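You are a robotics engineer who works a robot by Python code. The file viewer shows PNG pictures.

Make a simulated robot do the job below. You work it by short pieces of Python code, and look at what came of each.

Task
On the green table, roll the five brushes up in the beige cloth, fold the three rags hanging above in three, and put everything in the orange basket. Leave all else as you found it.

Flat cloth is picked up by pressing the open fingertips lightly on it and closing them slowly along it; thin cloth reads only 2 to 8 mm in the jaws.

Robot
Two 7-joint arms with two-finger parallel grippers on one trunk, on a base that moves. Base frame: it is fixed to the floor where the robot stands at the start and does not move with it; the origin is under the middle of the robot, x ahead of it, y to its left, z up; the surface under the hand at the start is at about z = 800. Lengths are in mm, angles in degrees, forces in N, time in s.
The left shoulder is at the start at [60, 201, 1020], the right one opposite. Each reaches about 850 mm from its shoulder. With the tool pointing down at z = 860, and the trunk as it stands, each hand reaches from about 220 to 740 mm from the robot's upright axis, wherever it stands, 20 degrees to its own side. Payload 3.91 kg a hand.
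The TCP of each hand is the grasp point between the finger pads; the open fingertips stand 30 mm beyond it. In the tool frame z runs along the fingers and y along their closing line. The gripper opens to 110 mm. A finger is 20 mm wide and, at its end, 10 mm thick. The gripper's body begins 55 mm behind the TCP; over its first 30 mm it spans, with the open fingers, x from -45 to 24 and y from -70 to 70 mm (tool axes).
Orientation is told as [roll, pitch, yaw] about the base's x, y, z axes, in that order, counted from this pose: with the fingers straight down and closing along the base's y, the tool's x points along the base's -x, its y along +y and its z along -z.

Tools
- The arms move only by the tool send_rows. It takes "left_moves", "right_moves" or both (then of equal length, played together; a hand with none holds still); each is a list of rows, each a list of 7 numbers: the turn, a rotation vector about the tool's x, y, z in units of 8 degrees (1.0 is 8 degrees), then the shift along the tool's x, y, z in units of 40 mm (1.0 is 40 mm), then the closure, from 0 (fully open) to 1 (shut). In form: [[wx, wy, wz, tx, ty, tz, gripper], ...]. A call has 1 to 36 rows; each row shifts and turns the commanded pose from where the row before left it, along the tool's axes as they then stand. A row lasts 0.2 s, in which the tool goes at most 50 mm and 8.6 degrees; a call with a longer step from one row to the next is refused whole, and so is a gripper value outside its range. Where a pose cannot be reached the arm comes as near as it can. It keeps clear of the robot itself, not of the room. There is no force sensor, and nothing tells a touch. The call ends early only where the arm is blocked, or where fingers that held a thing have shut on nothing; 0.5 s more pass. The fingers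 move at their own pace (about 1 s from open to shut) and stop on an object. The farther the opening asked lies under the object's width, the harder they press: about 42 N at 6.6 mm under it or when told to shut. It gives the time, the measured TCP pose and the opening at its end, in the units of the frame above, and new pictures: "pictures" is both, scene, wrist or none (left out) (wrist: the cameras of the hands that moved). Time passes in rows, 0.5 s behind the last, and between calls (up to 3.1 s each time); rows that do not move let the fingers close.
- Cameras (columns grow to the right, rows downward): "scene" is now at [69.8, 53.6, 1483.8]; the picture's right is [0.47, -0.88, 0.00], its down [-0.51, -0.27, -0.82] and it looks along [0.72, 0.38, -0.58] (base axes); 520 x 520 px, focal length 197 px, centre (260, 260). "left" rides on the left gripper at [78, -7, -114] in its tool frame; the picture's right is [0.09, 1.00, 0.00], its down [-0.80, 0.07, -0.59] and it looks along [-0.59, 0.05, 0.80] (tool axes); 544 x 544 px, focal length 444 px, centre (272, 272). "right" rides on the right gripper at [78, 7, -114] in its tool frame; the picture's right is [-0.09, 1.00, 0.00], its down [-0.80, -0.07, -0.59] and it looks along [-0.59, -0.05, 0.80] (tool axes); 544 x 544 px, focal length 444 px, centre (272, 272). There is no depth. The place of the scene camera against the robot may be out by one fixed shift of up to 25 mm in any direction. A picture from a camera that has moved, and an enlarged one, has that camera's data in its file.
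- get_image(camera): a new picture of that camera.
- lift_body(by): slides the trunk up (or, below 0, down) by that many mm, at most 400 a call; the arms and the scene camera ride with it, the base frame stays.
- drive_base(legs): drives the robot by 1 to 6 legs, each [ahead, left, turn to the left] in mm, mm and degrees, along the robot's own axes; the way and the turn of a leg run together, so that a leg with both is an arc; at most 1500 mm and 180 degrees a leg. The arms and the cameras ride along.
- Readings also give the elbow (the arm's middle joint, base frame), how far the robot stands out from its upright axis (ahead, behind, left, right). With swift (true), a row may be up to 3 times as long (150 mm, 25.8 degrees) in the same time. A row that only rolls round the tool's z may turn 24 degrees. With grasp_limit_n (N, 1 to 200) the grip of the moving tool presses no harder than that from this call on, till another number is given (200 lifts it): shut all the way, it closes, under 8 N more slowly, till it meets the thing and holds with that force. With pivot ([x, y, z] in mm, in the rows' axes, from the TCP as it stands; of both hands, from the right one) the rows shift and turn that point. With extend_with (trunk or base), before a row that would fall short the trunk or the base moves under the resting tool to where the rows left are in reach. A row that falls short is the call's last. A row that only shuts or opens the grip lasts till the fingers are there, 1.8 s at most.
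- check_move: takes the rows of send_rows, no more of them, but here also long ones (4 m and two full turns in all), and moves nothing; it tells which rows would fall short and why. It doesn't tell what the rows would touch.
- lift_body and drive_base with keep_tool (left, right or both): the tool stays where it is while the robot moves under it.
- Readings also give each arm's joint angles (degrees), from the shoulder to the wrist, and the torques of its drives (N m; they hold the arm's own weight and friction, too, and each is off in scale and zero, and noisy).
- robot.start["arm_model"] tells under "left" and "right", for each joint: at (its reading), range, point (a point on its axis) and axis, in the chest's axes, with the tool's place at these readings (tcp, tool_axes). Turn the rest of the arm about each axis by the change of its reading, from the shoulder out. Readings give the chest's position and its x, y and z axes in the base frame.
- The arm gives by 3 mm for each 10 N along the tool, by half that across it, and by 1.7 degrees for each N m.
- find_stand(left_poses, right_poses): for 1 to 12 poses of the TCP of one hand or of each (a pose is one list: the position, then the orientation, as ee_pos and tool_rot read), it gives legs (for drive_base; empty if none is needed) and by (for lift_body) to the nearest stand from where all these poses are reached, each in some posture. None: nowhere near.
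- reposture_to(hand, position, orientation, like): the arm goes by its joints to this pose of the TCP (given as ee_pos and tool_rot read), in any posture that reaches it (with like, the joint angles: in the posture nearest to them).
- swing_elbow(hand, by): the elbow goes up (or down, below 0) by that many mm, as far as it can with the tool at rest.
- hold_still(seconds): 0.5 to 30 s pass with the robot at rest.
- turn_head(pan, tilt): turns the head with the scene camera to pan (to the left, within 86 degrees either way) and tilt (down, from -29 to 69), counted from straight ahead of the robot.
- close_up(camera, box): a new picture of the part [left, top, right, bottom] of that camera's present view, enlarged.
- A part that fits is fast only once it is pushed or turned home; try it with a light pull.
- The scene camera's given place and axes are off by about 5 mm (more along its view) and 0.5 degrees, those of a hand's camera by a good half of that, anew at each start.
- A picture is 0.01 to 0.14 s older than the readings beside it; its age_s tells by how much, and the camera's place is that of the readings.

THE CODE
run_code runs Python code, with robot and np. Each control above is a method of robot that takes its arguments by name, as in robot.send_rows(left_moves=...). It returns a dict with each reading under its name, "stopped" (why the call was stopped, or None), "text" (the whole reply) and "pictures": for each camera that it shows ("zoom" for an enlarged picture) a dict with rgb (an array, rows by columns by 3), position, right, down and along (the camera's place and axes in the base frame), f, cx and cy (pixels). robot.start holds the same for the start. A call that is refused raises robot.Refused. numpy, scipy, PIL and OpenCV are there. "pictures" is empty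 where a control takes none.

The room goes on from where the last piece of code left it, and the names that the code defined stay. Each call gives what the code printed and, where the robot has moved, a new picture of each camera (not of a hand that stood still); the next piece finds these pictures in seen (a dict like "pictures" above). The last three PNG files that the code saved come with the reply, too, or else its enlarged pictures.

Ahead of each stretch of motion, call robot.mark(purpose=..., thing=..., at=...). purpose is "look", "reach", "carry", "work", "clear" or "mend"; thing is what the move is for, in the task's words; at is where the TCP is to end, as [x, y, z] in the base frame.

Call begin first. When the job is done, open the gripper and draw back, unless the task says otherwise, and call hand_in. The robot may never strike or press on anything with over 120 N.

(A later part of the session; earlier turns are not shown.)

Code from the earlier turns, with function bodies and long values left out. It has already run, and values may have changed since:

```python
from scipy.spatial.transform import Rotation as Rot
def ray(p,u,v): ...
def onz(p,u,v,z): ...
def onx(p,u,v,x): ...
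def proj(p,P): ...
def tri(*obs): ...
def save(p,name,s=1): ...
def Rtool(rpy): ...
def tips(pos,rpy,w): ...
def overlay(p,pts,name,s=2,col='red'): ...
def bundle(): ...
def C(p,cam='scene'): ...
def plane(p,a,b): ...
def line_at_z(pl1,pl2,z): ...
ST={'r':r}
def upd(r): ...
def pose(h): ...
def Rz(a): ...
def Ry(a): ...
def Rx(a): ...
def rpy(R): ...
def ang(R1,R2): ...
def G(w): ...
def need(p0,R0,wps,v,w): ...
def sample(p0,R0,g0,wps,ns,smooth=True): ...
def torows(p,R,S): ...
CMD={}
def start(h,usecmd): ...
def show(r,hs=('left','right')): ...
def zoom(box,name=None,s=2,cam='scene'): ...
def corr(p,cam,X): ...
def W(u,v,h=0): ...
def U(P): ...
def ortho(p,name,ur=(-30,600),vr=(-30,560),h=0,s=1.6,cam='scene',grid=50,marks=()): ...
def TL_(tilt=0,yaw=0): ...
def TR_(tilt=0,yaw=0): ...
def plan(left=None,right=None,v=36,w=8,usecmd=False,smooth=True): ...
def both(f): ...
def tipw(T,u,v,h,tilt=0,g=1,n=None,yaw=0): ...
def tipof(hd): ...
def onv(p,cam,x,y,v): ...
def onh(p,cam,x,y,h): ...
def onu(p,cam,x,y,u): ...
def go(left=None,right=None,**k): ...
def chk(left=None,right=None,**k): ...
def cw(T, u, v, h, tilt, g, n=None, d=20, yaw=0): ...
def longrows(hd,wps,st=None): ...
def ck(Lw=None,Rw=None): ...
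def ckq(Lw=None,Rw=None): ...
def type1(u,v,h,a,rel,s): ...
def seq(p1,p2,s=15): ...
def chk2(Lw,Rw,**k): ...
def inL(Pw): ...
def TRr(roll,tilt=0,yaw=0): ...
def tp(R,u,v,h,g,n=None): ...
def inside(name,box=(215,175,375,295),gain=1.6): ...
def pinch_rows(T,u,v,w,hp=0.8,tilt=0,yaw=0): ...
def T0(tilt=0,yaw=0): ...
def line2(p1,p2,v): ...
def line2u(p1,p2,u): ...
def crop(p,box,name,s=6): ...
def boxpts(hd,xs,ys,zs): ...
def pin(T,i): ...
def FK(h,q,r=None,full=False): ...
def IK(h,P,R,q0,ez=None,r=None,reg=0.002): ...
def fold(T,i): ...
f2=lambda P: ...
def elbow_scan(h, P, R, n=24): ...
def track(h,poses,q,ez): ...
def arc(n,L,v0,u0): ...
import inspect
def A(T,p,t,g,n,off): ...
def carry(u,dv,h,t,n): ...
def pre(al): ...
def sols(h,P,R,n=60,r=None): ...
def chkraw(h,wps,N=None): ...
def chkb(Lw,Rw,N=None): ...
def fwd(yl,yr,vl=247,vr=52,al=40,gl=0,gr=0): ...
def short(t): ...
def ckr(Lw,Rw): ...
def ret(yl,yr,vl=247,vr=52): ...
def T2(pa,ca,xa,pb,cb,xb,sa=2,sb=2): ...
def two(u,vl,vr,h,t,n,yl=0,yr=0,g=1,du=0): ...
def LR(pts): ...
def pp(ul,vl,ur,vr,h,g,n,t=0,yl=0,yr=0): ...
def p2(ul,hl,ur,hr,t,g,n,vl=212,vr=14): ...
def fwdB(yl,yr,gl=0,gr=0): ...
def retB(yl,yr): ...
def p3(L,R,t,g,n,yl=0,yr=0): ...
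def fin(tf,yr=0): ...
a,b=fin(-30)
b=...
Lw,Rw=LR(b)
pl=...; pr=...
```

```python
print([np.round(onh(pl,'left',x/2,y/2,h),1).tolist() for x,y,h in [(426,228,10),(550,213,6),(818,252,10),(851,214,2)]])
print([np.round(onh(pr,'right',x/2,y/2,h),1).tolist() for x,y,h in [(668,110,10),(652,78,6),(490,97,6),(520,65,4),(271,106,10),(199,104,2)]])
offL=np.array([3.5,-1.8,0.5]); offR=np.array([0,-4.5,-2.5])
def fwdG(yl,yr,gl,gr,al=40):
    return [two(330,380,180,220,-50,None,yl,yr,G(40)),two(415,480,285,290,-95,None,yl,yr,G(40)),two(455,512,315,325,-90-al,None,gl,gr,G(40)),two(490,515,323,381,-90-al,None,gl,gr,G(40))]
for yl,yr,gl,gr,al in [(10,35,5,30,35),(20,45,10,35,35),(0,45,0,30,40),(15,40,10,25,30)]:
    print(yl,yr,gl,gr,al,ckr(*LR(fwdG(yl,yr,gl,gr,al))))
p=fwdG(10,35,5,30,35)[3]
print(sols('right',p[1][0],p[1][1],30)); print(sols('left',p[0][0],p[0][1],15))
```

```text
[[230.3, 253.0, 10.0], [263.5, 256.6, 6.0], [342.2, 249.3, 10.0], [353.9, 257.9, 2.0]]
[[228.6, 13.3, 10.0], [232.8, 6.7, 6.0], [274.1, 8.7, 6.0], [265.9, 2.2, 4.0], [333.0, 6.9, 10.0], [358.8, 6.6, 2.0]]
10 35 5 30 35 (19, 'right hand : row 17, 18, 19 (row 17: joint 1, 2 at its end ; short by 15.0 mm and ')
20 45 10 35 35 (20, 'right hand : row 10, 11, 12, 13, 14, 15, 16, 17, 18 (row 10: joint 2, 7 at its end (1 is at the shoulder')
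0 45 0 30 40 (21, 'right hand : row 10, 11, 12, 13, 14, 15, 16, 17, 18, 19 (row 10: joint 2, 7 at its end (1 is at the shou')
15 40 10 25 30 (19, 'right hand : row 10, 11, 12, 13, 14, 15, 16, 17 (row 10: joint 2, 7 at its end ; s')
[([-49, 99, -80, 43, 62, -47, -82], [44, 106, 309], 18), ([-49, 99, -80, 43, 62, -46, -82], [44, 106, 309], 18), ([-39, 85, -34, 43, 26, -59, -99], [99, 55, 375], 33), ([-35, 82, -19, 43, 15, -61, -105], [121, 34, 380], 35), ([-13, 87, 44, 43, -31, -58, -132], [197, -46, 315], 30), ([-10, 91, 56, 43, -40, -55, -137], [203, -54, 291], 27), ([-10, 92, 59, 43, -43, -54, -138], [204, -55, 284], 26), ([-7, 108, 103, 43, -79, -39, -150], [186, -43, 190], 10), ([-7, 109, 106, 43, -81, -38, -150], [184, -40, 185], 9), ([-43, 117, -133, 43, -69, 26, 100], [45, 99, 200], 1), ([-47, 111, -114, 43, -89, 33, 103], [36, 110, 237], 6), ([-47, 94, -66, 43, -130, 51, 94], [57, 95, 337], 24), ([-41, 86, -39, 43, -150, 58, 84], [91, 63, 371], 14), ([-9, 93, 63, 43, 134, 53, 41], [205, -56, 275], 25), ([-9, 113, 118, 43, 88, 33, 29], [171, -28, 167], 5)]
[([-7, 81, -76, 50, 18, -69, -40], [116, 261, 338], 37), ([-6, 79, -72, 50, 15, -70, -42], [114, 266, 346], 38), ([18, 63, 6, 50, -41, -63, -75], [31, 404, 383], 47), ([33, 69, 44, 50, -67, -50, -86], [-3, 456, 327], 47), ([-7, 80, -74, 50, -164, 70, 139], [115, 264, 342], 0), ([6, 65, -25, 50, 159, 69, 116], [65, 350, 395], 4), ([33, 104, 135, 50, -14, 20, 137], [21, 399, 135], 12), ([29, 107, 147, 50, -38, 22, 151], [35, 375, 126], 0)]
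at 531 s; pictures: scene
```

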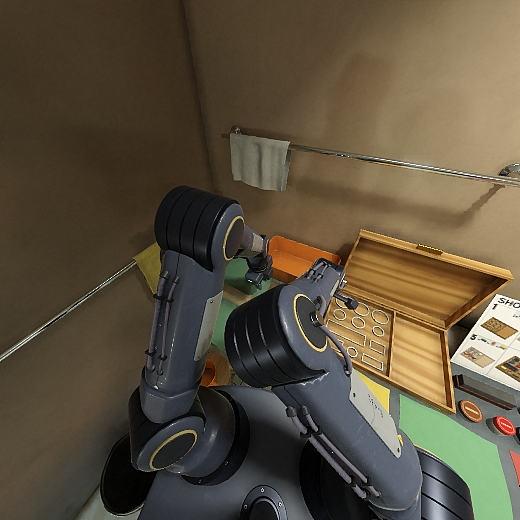

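```python
Lw=[tipw(TL_,330,430,250,-55,G(40),None,10)]; Rw=[tipw(TR_,255,70,290,-42,G(40),None,10)]
p,R,_,_=tipw(TR_,295,160,310,-62,G(40),None,28)
ss=[s for s in sols('right',p,R,25) if s[0][1]>0]; print(ss)
if chk2(Lw,Rw):
    robot.mark(purpose='reach',thing='grey rag',at=list(W(470,515,360)))
    r=go(Lw,Rw)
```

```text
[([-94, 65, -85, 111, -75, -23, 24], [-185, 29, 512], 35), ([-89, 48, -68, 111, -45, -5, -18], [-138, -44, 573], 40), ([-43, 26, -4, 111, 74, -33, -161], [5, -174, 593], 11), ([-21, 28, 24, 111, 72, -43, -166], [54, -203, 573], 6), ([-13, 31, 35, 111, 70, -48, -168], [76, -214, 560], 3), ([-3, 36, 49, 111, 68, -56, -172], [109, -228, 535], 0), ([13, 62, 82, 111, 54, -83, 172], [208, -234, 400], 0), ([-88, 46, -67, 111, 152, 4, 144], [-134, -50, 577], 11), ([-88, 46, -66, 111, 164, 3, 131], [-131, -53, 578], 0), ([-88, 46, -66, 111, 164, 3, 131], [-131, -53, 578], 0), ([-82, 39, -55, 111, -115, 8, 45], [-102, -86, 593], 40), ([-25, 28, 19, 111, -108, 41, 15], [44, -198, 577], 40), ([-18, 29, 28, 111, -109, 45, 13], [62, -207, 568], 40), ([-17, 29, 29, 111, -109, 46, 13], [64, -209, 567], 40), ([-17, 29, 30, 111, -109, 46, 13], [65, -209, 566], 40), ([5, 43, 62, 111, -116, 65, 3], [146, -238, 498], 40), ([7, 46, 66, 111, -117, 68, 2], [159, -239, 483], 40), ([14, 73, 91, 111, -133, 92, -16], [228, -216, 340], 22)]
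7 right hand would fall short: row 6, 7 (row 6: the arm would meet the robot's body; short by 25.0 mm and 5.0 degrees; another posture of the arm reaches the last pose; with extend_with the robot looks for a place from which the rows are in reach)
at 531 s; pictures: scene
```

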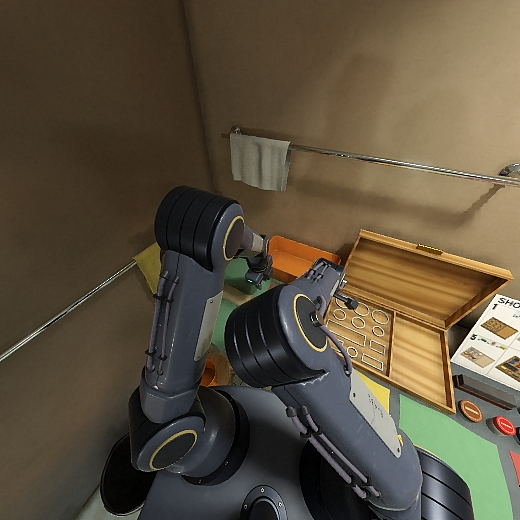

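```python
Lw=[tipw(TL_,330,430,250,-55,G(40),None,10)]; Rw=[tipw(TR_,295,45,320,-42,G(40),None,5)]
p,R,_,_=tipw(TR_,350,170,340,-72,G(40),None,30)
ss=[s for s in sols('right',p,R,25) if s[0][1]>0]; print(ss)
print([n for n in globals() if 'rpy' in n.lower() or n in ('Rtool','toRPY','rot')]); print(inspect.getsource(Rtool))
if chk2(Lw,Rw):
    robot.mark(purpose='reach',thing='grey rag',at=list(W(470,515,360)))
    r=go(Lw,Rw)
```

```text
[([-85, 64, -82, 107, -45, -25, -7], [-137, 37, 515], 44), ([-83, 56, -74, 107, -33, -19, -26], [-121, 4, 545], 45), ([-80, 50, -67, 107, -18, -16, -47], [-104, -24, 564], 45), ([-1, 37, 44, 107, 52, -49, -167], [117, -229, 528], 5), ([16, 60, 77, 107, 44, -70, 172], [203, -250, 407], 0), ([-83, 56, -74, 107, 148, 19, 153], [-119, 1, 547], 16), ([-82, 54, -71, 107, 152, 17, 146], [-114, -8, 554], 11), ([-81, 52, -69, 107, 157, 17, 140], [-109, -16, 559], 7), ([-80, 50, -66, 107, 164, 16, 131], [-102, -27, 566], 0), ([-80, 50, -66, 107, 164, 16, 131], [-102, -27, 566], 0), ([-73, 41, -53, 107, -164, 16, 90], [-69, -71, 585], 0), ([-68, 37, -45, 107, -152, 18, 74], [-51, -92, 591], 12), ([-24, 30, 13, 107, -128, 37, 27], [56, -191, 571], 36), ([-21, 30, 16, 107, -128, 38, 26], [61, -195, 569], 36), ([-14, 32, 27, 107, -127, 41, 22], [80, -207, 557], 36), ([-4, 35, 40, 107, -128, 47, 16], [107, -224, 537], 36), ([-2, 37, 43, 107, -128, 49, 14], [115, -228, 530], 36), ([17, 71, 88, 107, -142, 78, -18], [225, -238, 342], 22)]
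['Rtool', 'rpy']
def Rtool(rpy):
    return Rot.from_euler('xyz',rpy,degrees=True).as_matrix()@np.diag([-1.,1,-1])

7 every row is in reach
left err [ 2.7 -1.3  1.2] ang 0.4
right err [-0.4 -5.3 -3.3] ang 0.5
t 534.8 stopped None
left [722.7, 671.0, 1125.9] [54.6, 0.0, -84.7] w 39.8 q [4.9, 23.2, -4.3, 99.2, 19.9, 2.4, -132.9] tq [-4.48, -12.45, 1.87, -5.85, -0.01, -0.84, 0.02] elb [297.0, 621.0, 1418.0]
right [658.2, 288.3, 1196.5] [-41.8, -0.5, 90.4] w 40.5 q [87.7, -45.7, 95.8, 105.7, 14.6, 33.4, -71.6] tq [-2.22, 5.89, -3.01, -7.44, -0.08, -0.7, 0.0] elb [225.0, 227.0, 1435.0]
at 535 s; pictures: scene, right, left
```

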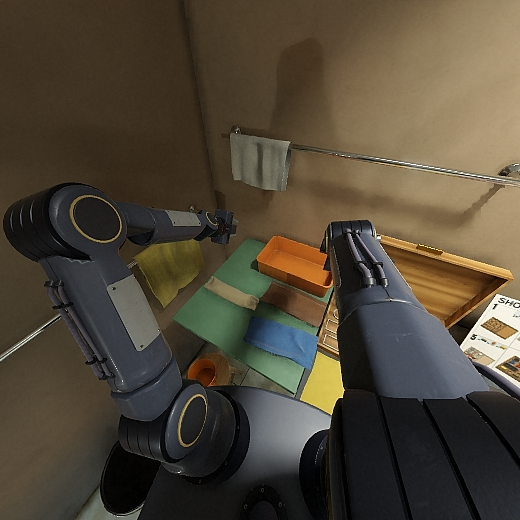

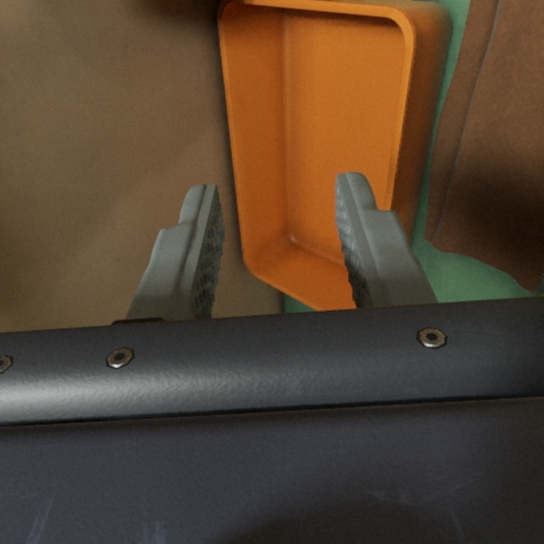

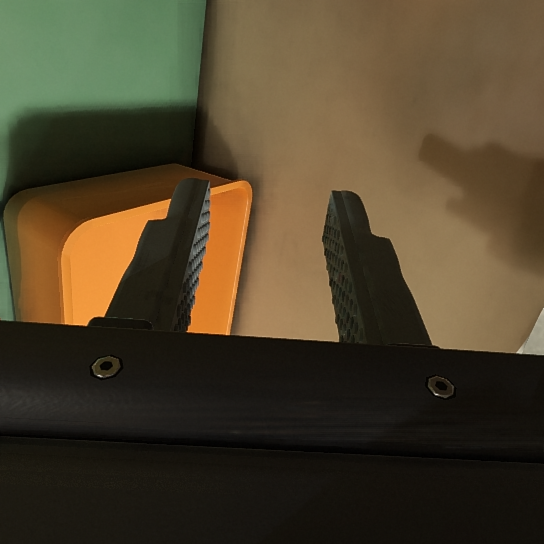

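```python
def rpy_of(R): return Rot.from_matrix(R@np.diag([-1.,1,-1])).as_euler('xyz',degrees=True).tolist()
q0=np.array(ST['r']['right_joint angles'],float)
for tgt,like in [((340,150,350,-72,25),[-72,42,-55,107,5,-15,-80]),((300,60,400,-55,10),[-70,25,-70,107,10,15,-80])]:
    p,R,_,_=tipw(TR_,*tgt[:3],tgt[3],G(40),None,tgt[4])
    q,e,a,pts=IK('right',p,R,np.array(like,float),reg=0.02); print(np.round(q),round(e,2),round(a,2))
    for s in np.linspace(0,1,7):
        P,Rt,pts=FK('right',q0+(q-q0)*s,full=True); print('  ',np.round(U(P+30*Rt[:,2])),'elbow',np.round(U(pts[3])))
```

```text
[-83.  46. -66. 109.  13. -12. -78.] 0.0 0.0
   [294.  38. 317.] elbow [-151.  -57.  577.]
   [284.  12. 477.] elbow [-198. -182.  597.]
   [309. -26. 510.] elbow [-158. -283.  595.]
   [354.  -3. 441.] elbow [ -72. -307.  590.]
   [368.  61. 338.] elbow [  -6. -246.  593.]
   [360. 109. 284.] elbow [ -16. -138.  594.]
   [340. 150. 350.] elbow [-114.  -47.  576.]
[-101.   44.  -90.  103.    6.   28.  -68.] 0.0 0.0
   [294.  38. 317.] elbow [-151.  -57.  577.]
   [272.  -2. 475.] elbow [-205. -186.  595.]
   [290. -45. 489.] elbow [-165. -290.  592.]
   [322. -21. 404.] elbow [ -79. -310.  590.]
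   [325.  27. 306.] elbow [ -24. -243.  598.]
   [321.  47. 284.] elbow [ -58. -141.  603.]
   [300.  60. 400.] elbow [-179.  -80.  581.]
at 535 s; pictures: none, as the robot has not moved
```

```python
p,R,_,_=tipw(TR_,340,150,350,-72,G(40),None,25)
robot.mark(purpose='reach',thing='grey rag',at=list(p))
try:
    r=robot.reposture_to(hand='right',position=list(map(float,p)),orientation=rpy_of(R),like=[-80,44,-62,109,13,-13,-80]); upd(r)
    CMD['right']=(p,R); print(r['stopped'],r['right_joint angles'],tipof('right'))
except robot.Refused as e: print('refused',e)
```

```text
None [-83.5, 45.7, -66.2, 109.0, 14.5, -11.7, -79.4] [339.8 150.3 350.1]
at 541 s; pictures: scene, right
```

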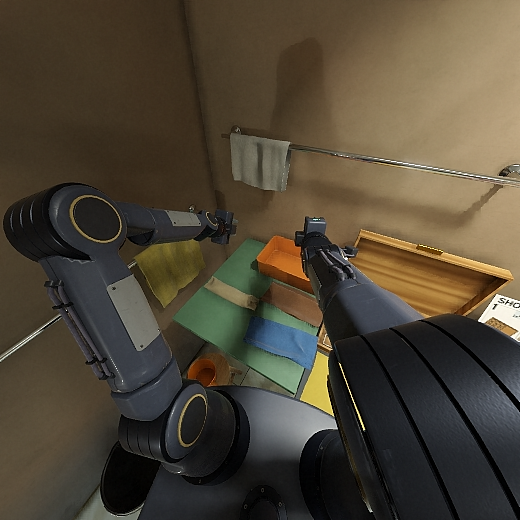

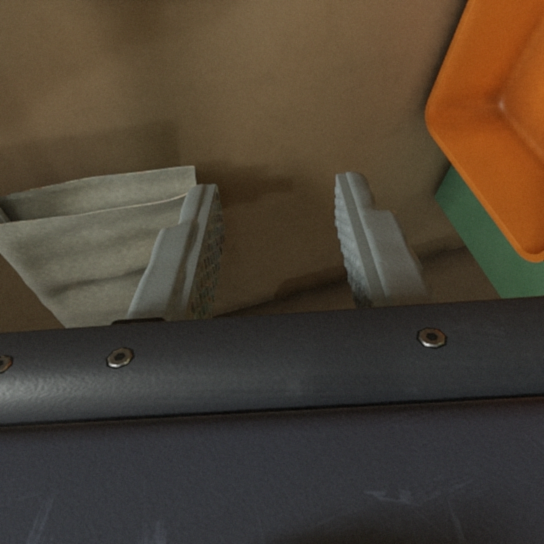

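```python
def fwdG(yl,yr,gl,gr,al=40):
    return [two(405,485,265,310,-95,None,yl,yr,G(40)),two(452,512,312,325,-90-al,None,gl,gr,G(40)),two(490,515,323,381,-90-al,None,gl,gr,G(40))]
def retG(yl,yr):
    return [two(410,512,312,412,-100,3,yl,yr),two(235,505,300,450,-52,4,yl*.7,yr*.8),two(35,506,292,345,-5,5),two(145,503,289,240,5,3),two(35,498,284,124,0,3),two(128,494,280,17,28,4)]
for yl,yr,gl,gr,al in [(10,35,5,22,38),(20,40,8,25,38),(0,30,0,18,38),(10,35,5,15,35)]:
    a=fwdG(yl,yr,gl,gr,al); b=retG(yl,yr)
    print(yl,yr,gl,gr,al,ckr(*LR(a)),'|',short(chkb(*LR(a+b),[4,4,2,4,5,5,3,3,4])))
```

```text
10 35 5 22 38 (12, 'every row is in reach') | every row is in reach
20 40 8 25 38 (13, 'every row is in reach') | every row is in reach
0 30 0 18 38 (13, 'every row is in reach') | every row is in reach
10 35 5 15 35 (12, 'every row is in reach') | every row is in reach
at 541 s; pictures: scene
```

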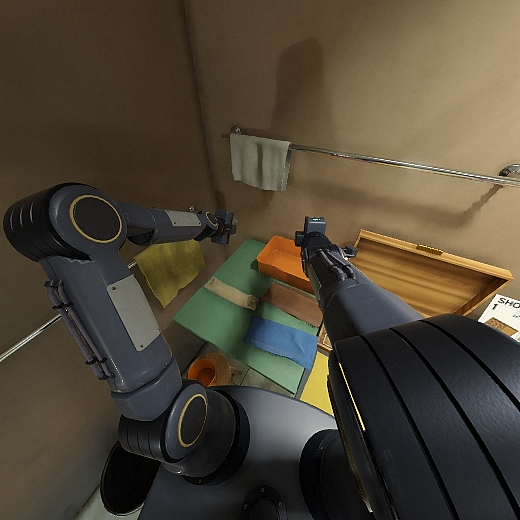

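```python
a=fwdG(8,33,3,18,38)[:2]; Lw,Rw=LR(a)
if chk2(Lw,Rw):
    robot.mark(purpose='reach',thing='grey rag',at=list(Lw[-1][0]))
    r=go(Lw,Rw,pictures='wrist')
    print(tipof('left'),tipof('right'))
    pl=r['pictures']['left'];pr=r['pictures']['right']; save(pl,'l.png',2); save(pr,'r.png',2)
    pz=zoom([205,120,315,230],'z.png')
```

```text
11 every row is in reach
left err [ 2.6 -1.2  0.5] ang 0.4
right err [ 0.2  0.4 -0.3] ang 0.3
t 543.6 stopped None
left [848.2, 748.1, 1164.0] [127.6, 0.1, -91.5] w 39.8 q [45.9, 83.9, 72.7, 57.3, -95.2, -45.0, -90.4] tq [-6.66, -18.7, 5.95, 0.47, 0.11, -0.9, -0.09] elb [374.0, 759.0, 1081.0]
right [834.1, 546.7, 1166.2] [-127.7, 0.1, 103.3] w 40.5 q [-50.8, 97.8, -57.0, 47.1, 61.8, -64.4, -103.6] tq [-5.24, -21.5, -4.25, -5.24, -0.28, -0.86, 0.01] elb [422.0, 379.0, 1176.0]
[451.3 512.8 324.8] [452.2 317.  327. ]
at 544 s; pictures: scene, right, left, l.png, r.png, z.png
```

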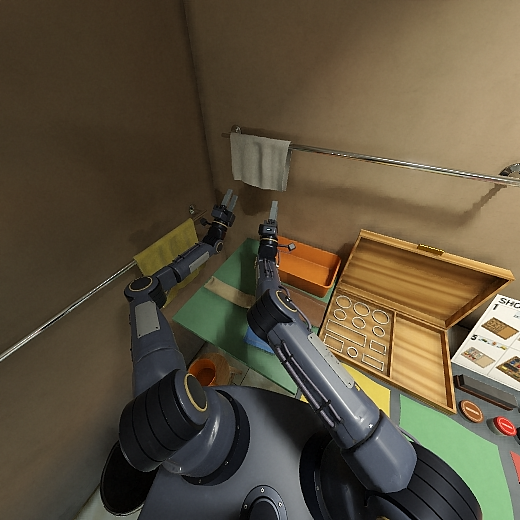

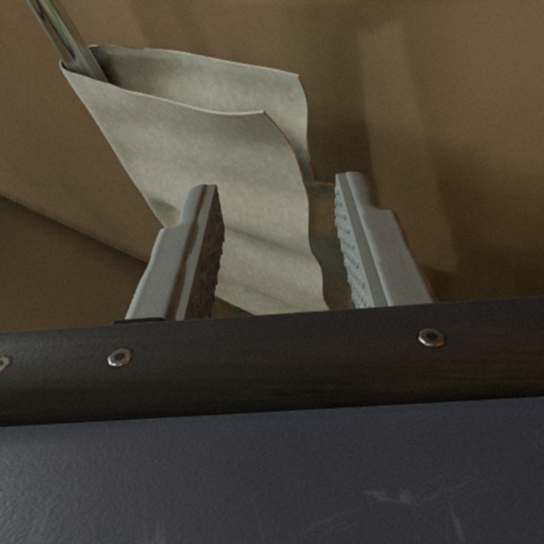

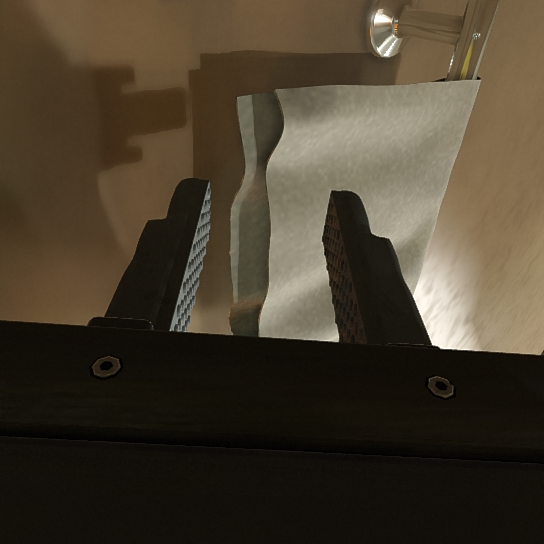

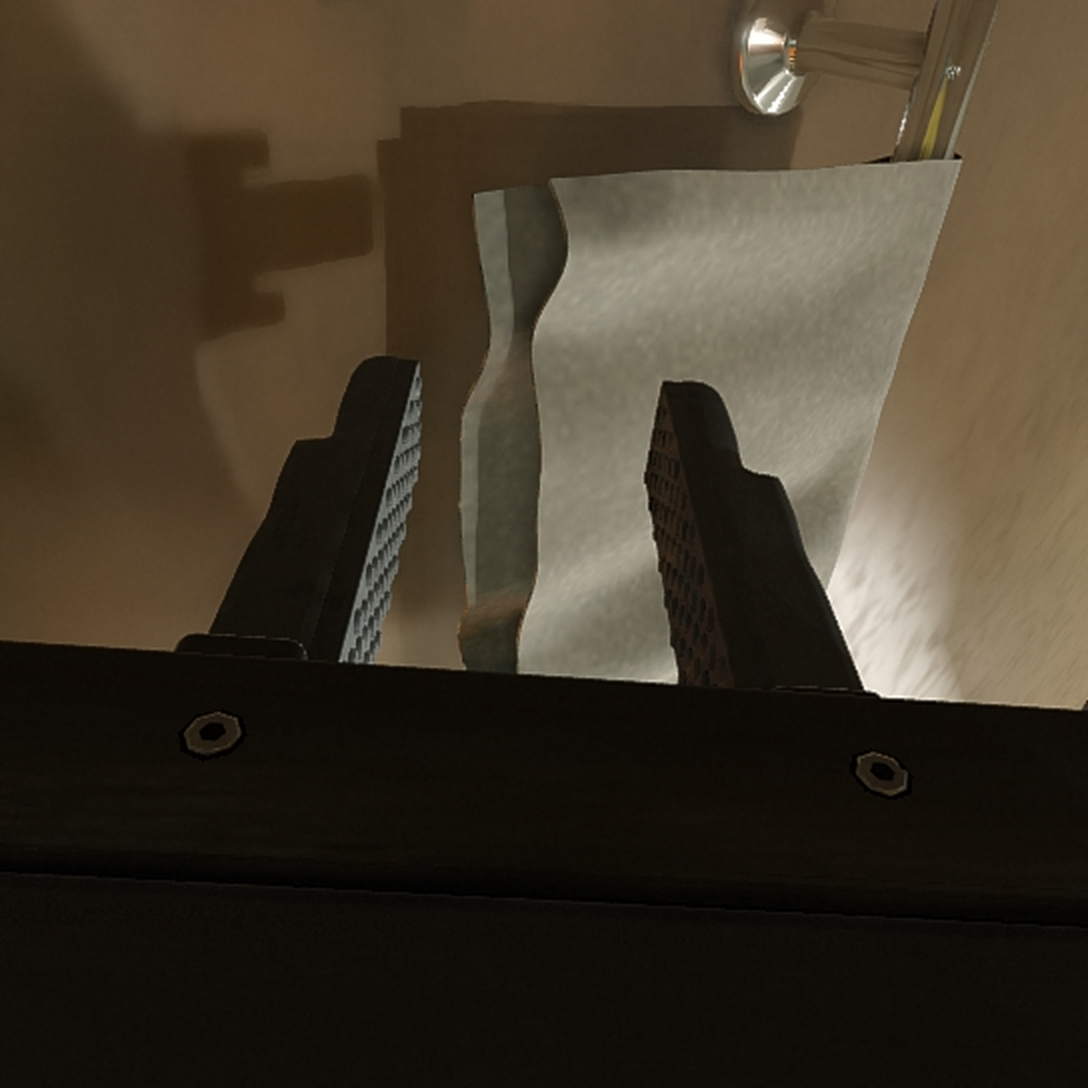

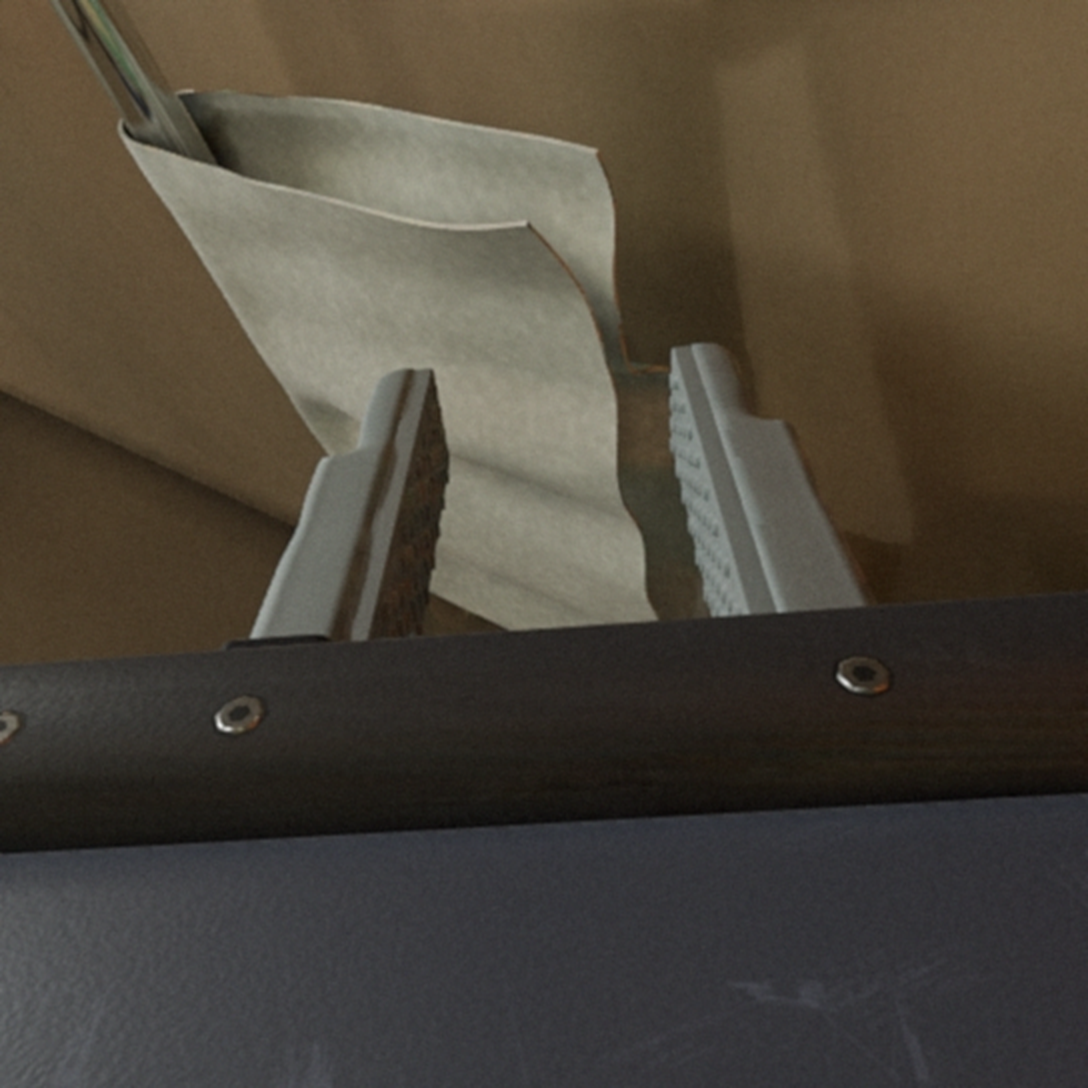

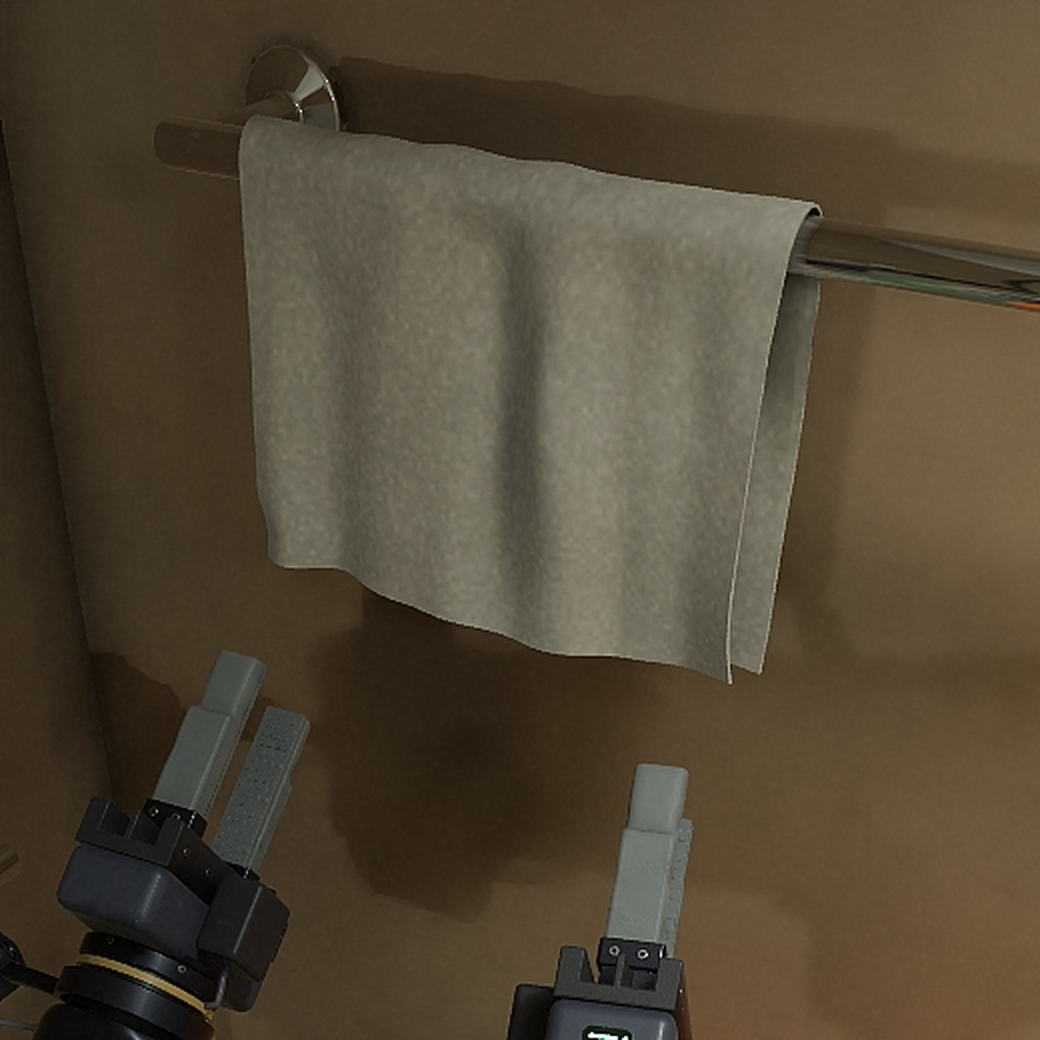

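```python
import inspect
print(T2(pl,'left',(551,179),pz,'scene',(270,558)))
print(T2(pr,'right',(527,223),pz,'scene',(731,683)))
print(T2(pr,'right',(597,150),pz,'scene',(762,673)))
print(offL,offR)
```

```text
(array([497.1, 540.3, 357.6]), [1.3, 1.3])
(array([491.5, 308.5, 357.8]), [0.2, 0.2])
(array([513.9, 305. , 353.5]), [0.5, 0.5])
[ 3.5 -1.8  0.5] [ 0.  -4.5 -2.5]
at 544 s; pictures: none, as the robot has not moved
```

```python
pl=robot.get_image(camera='left'); pr=robot.get_image(camera='right')
save(pl['pictures']['left'] if 'pictures' in pl else pl,'l.png',2) if False else None
```

```text
at 544 s; pictures: none, as the robot has not moved
```

```python
pl=pl['pictures']['left']; pr=pr['pictures']['right']
save(pl,'l.png',2); save(pr,'r.png',2); save(pz,'z.png',2)
print(tipof('left'),tipof('right'))
```

```text
[451.3 512.8 324.8] [452.2 317.  327. ]
at 544 s; pictures: l.png, r.png, z.png
```

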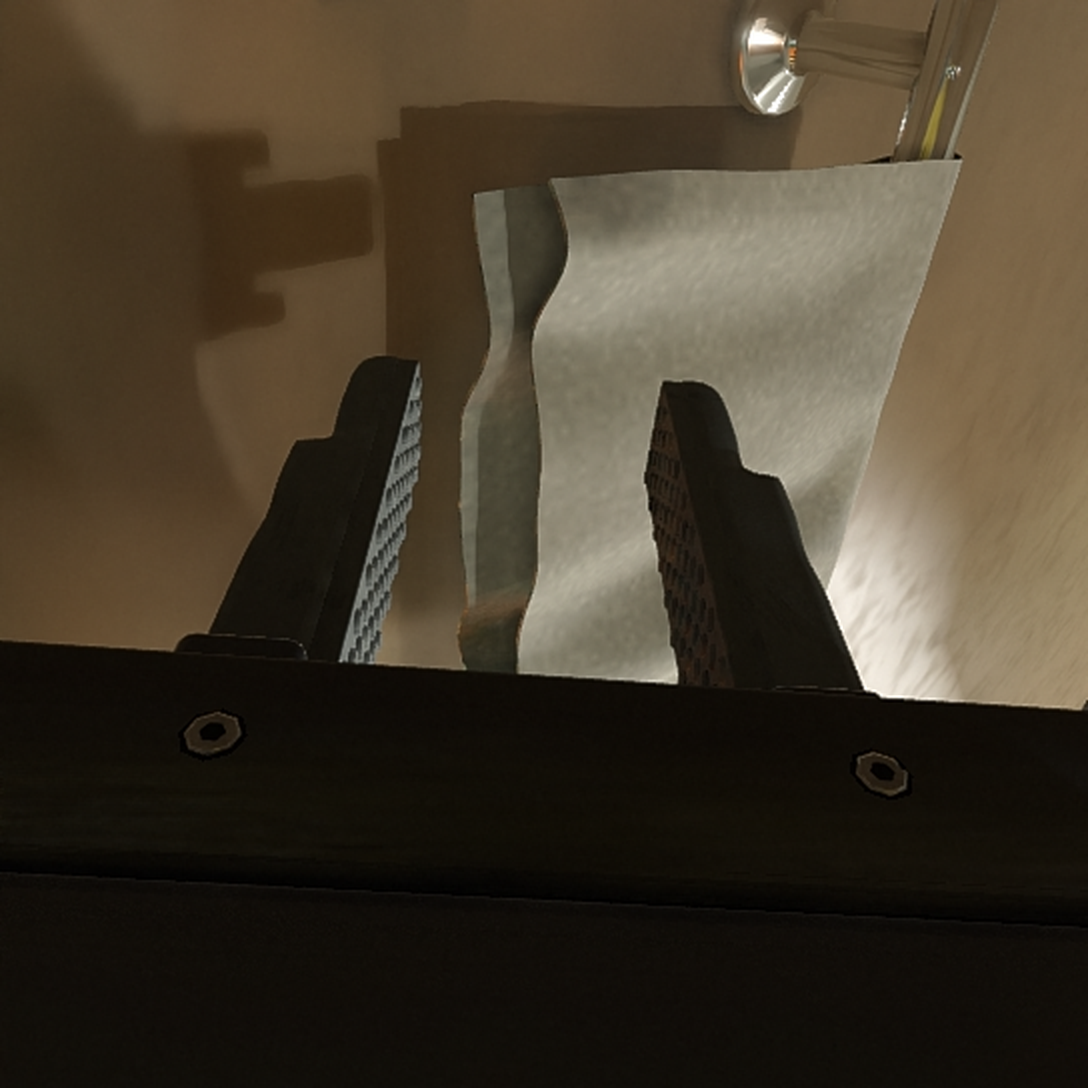

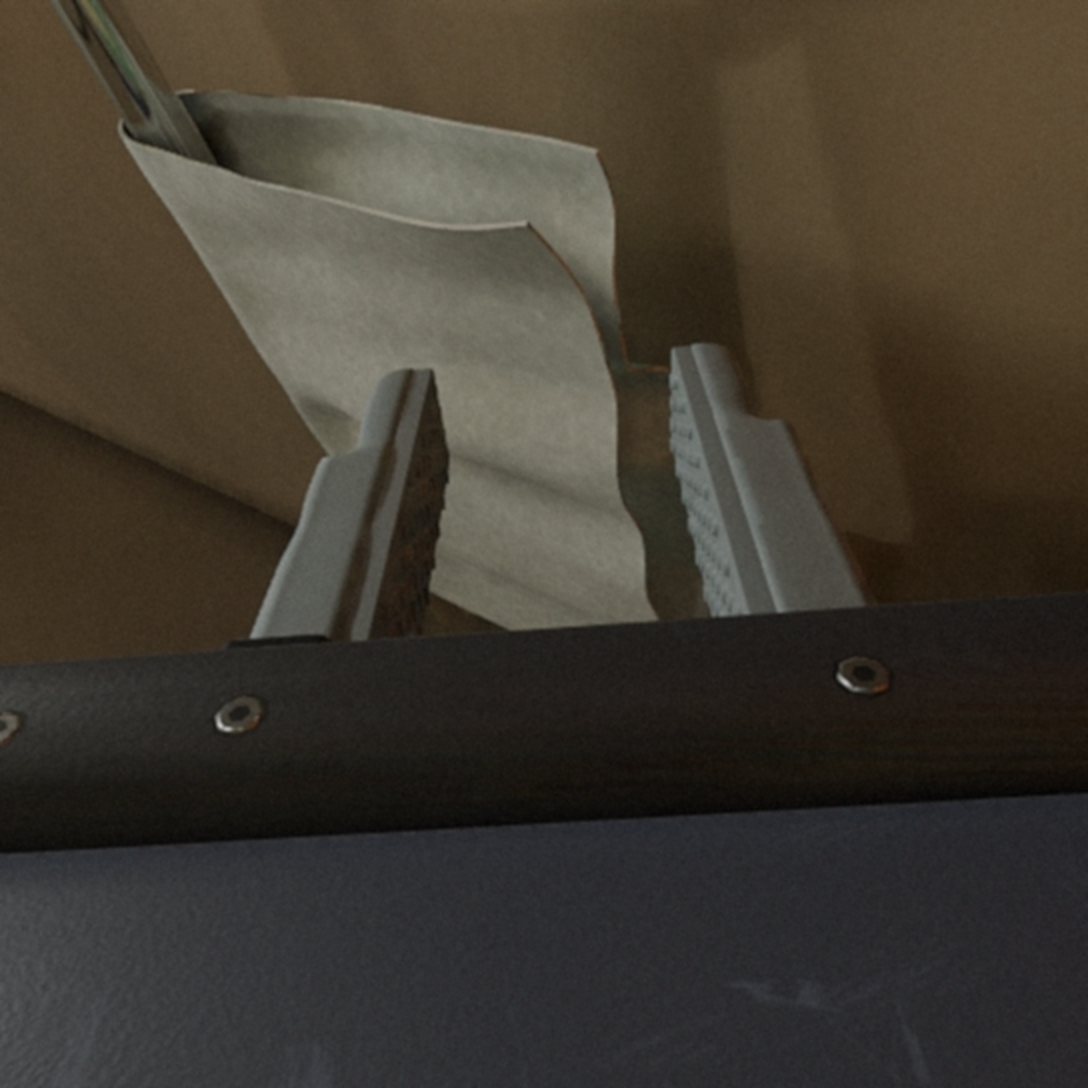

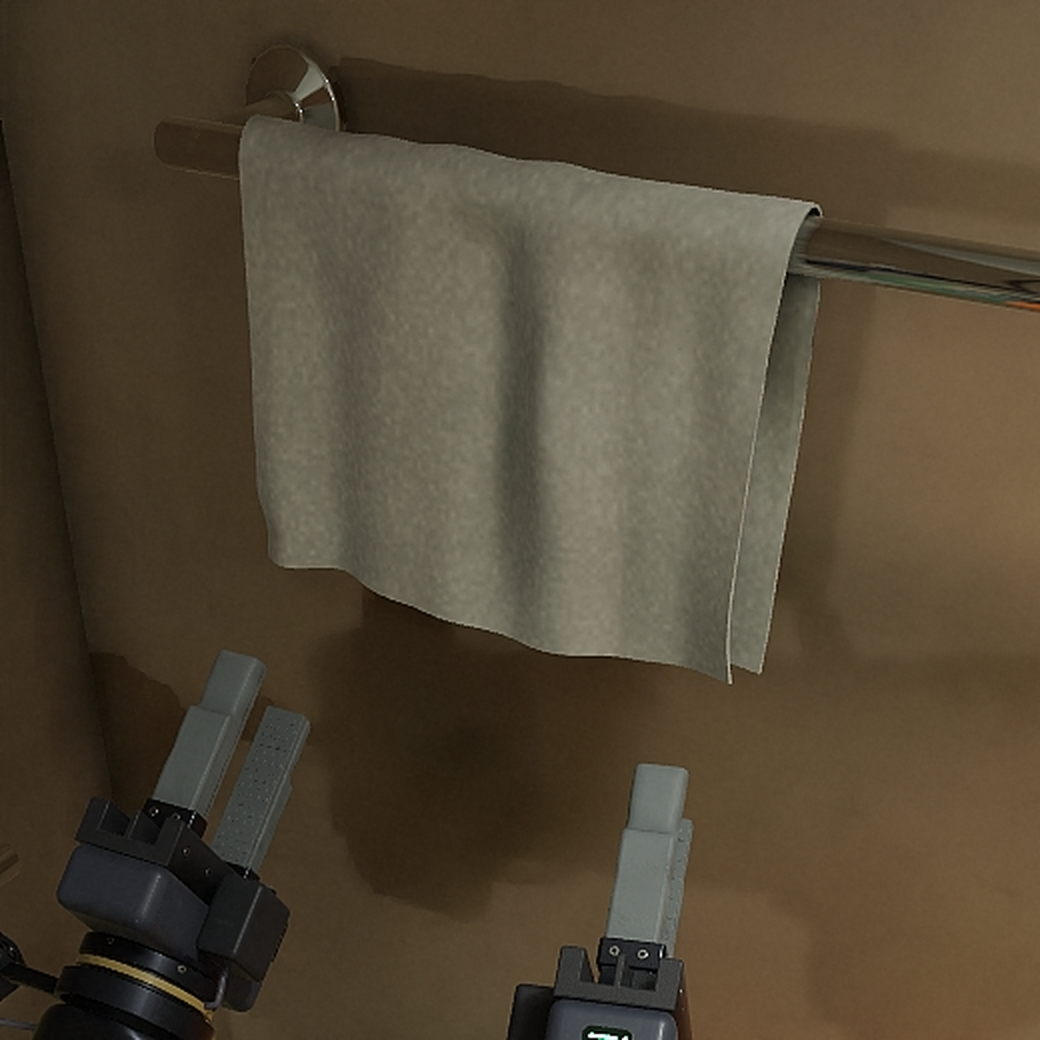

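```python
for h in (357,361):
    print('h',h)
    print('L',[np.round(onh(pl,'left',x/2,y/2,h)[:2]).tolist() for x,y in [(551,179),(563,215),(567,260),(545,310),(533,345),(540,450)]])
    print('Lb',[np.round(onh(pl,'left',x/2,y/2,h-4)[:2]).tolist() for x,y in [(474,193),(480,260),(490,340),(463,410)]])
    print('R',[np.round(onh(pr,'right',x/2,y/2,h)[:2]).tolist() for x,y in [(527,223),(555,258),(585,300),(603,350),(614,400),(617,480)]])
    print('Rb',[np.round(onh(pr,'right',x/2,y/2,h-4)[:2]).tolist() for x,y in [(597,150),(610,190),(615,240),(615,300)]])
    print('S',[np.round(onh(pz,'scene',x/2,y/2,h)[:2]).tolist() for x,y in [(270,558),(285,567),(310,567),(345,570),(380,595),(450,623),(550,652),(650,658),(700,669),(731,683)]])
```

```text
h 357
L [[495.0, 542.0], [490.0, 536.0], [488.0, 527.0], [495.0, 514.0], [498.0, 504.0], [493.0, 479.0]]
Lb [[518.0, 535.0], [515.0, 520.0], [510.0, 502.0], [522.0, 479.0]]
R [[491.0, 308.0], [496.0, 320.0], [501.0, 336.0], [502.0, 352.0], [501.0, 368.0], [493.0, 391.0]]
Rb [[513.0, 305.0], [514.0, 315.0], [512.0, 326.0], [507.0, 339.0]]
S [[497.0, 539.0], [493.0, 528.0], [498.0, 518.0], [504.0, 503.0], [490.0, 476.0], [482.0, 435.0], [480.0, 385.0], [496.0, 347.0], [498.0, 325.0], [493.0, 309.0]]
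h 361
L [[500.0, 540.0], [495.0, 534.0], [493.0, 525.0], [500.0, 512.0], [503.0, 502.0], [498.0, 476.0]]
Lb [[523.0, 533.0], [521.0, 518.0], [516.0, 500.0], [528.0, 475.0]]
R [[495.0, 311.0], [500.0, 324.0], [505.0, 340.0], [506.0, 357.0], [505.0, 373.0], [497.0, 397.0]]
Rb [[518.0, 308.0], [519.0, 319.0], [517.0, 330.0], [511.0, 344.0]]
S [[489.0, 533.0], [485.0, 522.0], [491.0, 513.0], [496.0, 498.0], [482.0, 471.0], [475.0, 431.0], [472.0, 381.0], [489.0, 344.0], [490.0, 322.0], [485.0, 306.0]]
at 544 s; pictures: none, as the robot has not moved
```

```python
offL=np.array([2.6,-1.2,0.5]); offR=np.array([0.2,0.4,-0.3])
print(W(491,521+115,379))
g=G(40)
pts=[p3((484,520,351),(487,323,351),-128,g,2,3,18),
     p3((490.5,521,366),(493.5,324,366),-128,g,1,3,18),
     p3((491,521,379),(494,324,379),-128,g,2,3,18)]
Lw,Rw=LR(pts)
if chk2(Lw,Rw):
    robot.mark(purpose='reach',thing='grey rag',at=[float(x) for x in Lw[-1][0]])
    r=go(Lw,Rw,pictures='wrist')
    print(tipof('left'),tipof('right'))
    save(r['pictures']['left'],'l.png',2); save(r['pictures']['right'],'r.png',2); pz=zoom([205,120,315,230],'z.png')
```

```text
[ 921.4  867.1 1236.5]
5 every row is in reach
left err [ 3.4 -0.6  0.4] ang 0.5
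right err [ 0.5  0.2 -0.7] ang 0.3
t 545.0 stopped None
left [889.5, 753.9, 1217.9] [127.5, 0.1, -91.4] w 39.8 q [36.4, 80.0, 70.3, 43.7, -95.7, -42.0, -81.5] tq [-6.76, -19.77, 5.21, 0.09, 0.16, -0.92, -0.06] elb [414.0, 732.0, 1118.0]
right [876.7, 550.2, 1217.6] [-127.7, 0.1, 103.4] w 40.5 q [-43.6, 95.4, -57.0, 33.1, 60.8, -56.3, -110.7] tq [-6.37, -22.0, -3.02, -5.48, -0.31, -0.89, -0.01] elb [459.0, 355.0, 1180.0]
[492.  521.9 378.7] [494.4 323.9 378.4]
at 545 s; pictures: scene, right, left, l.png, r.png, z.png
```

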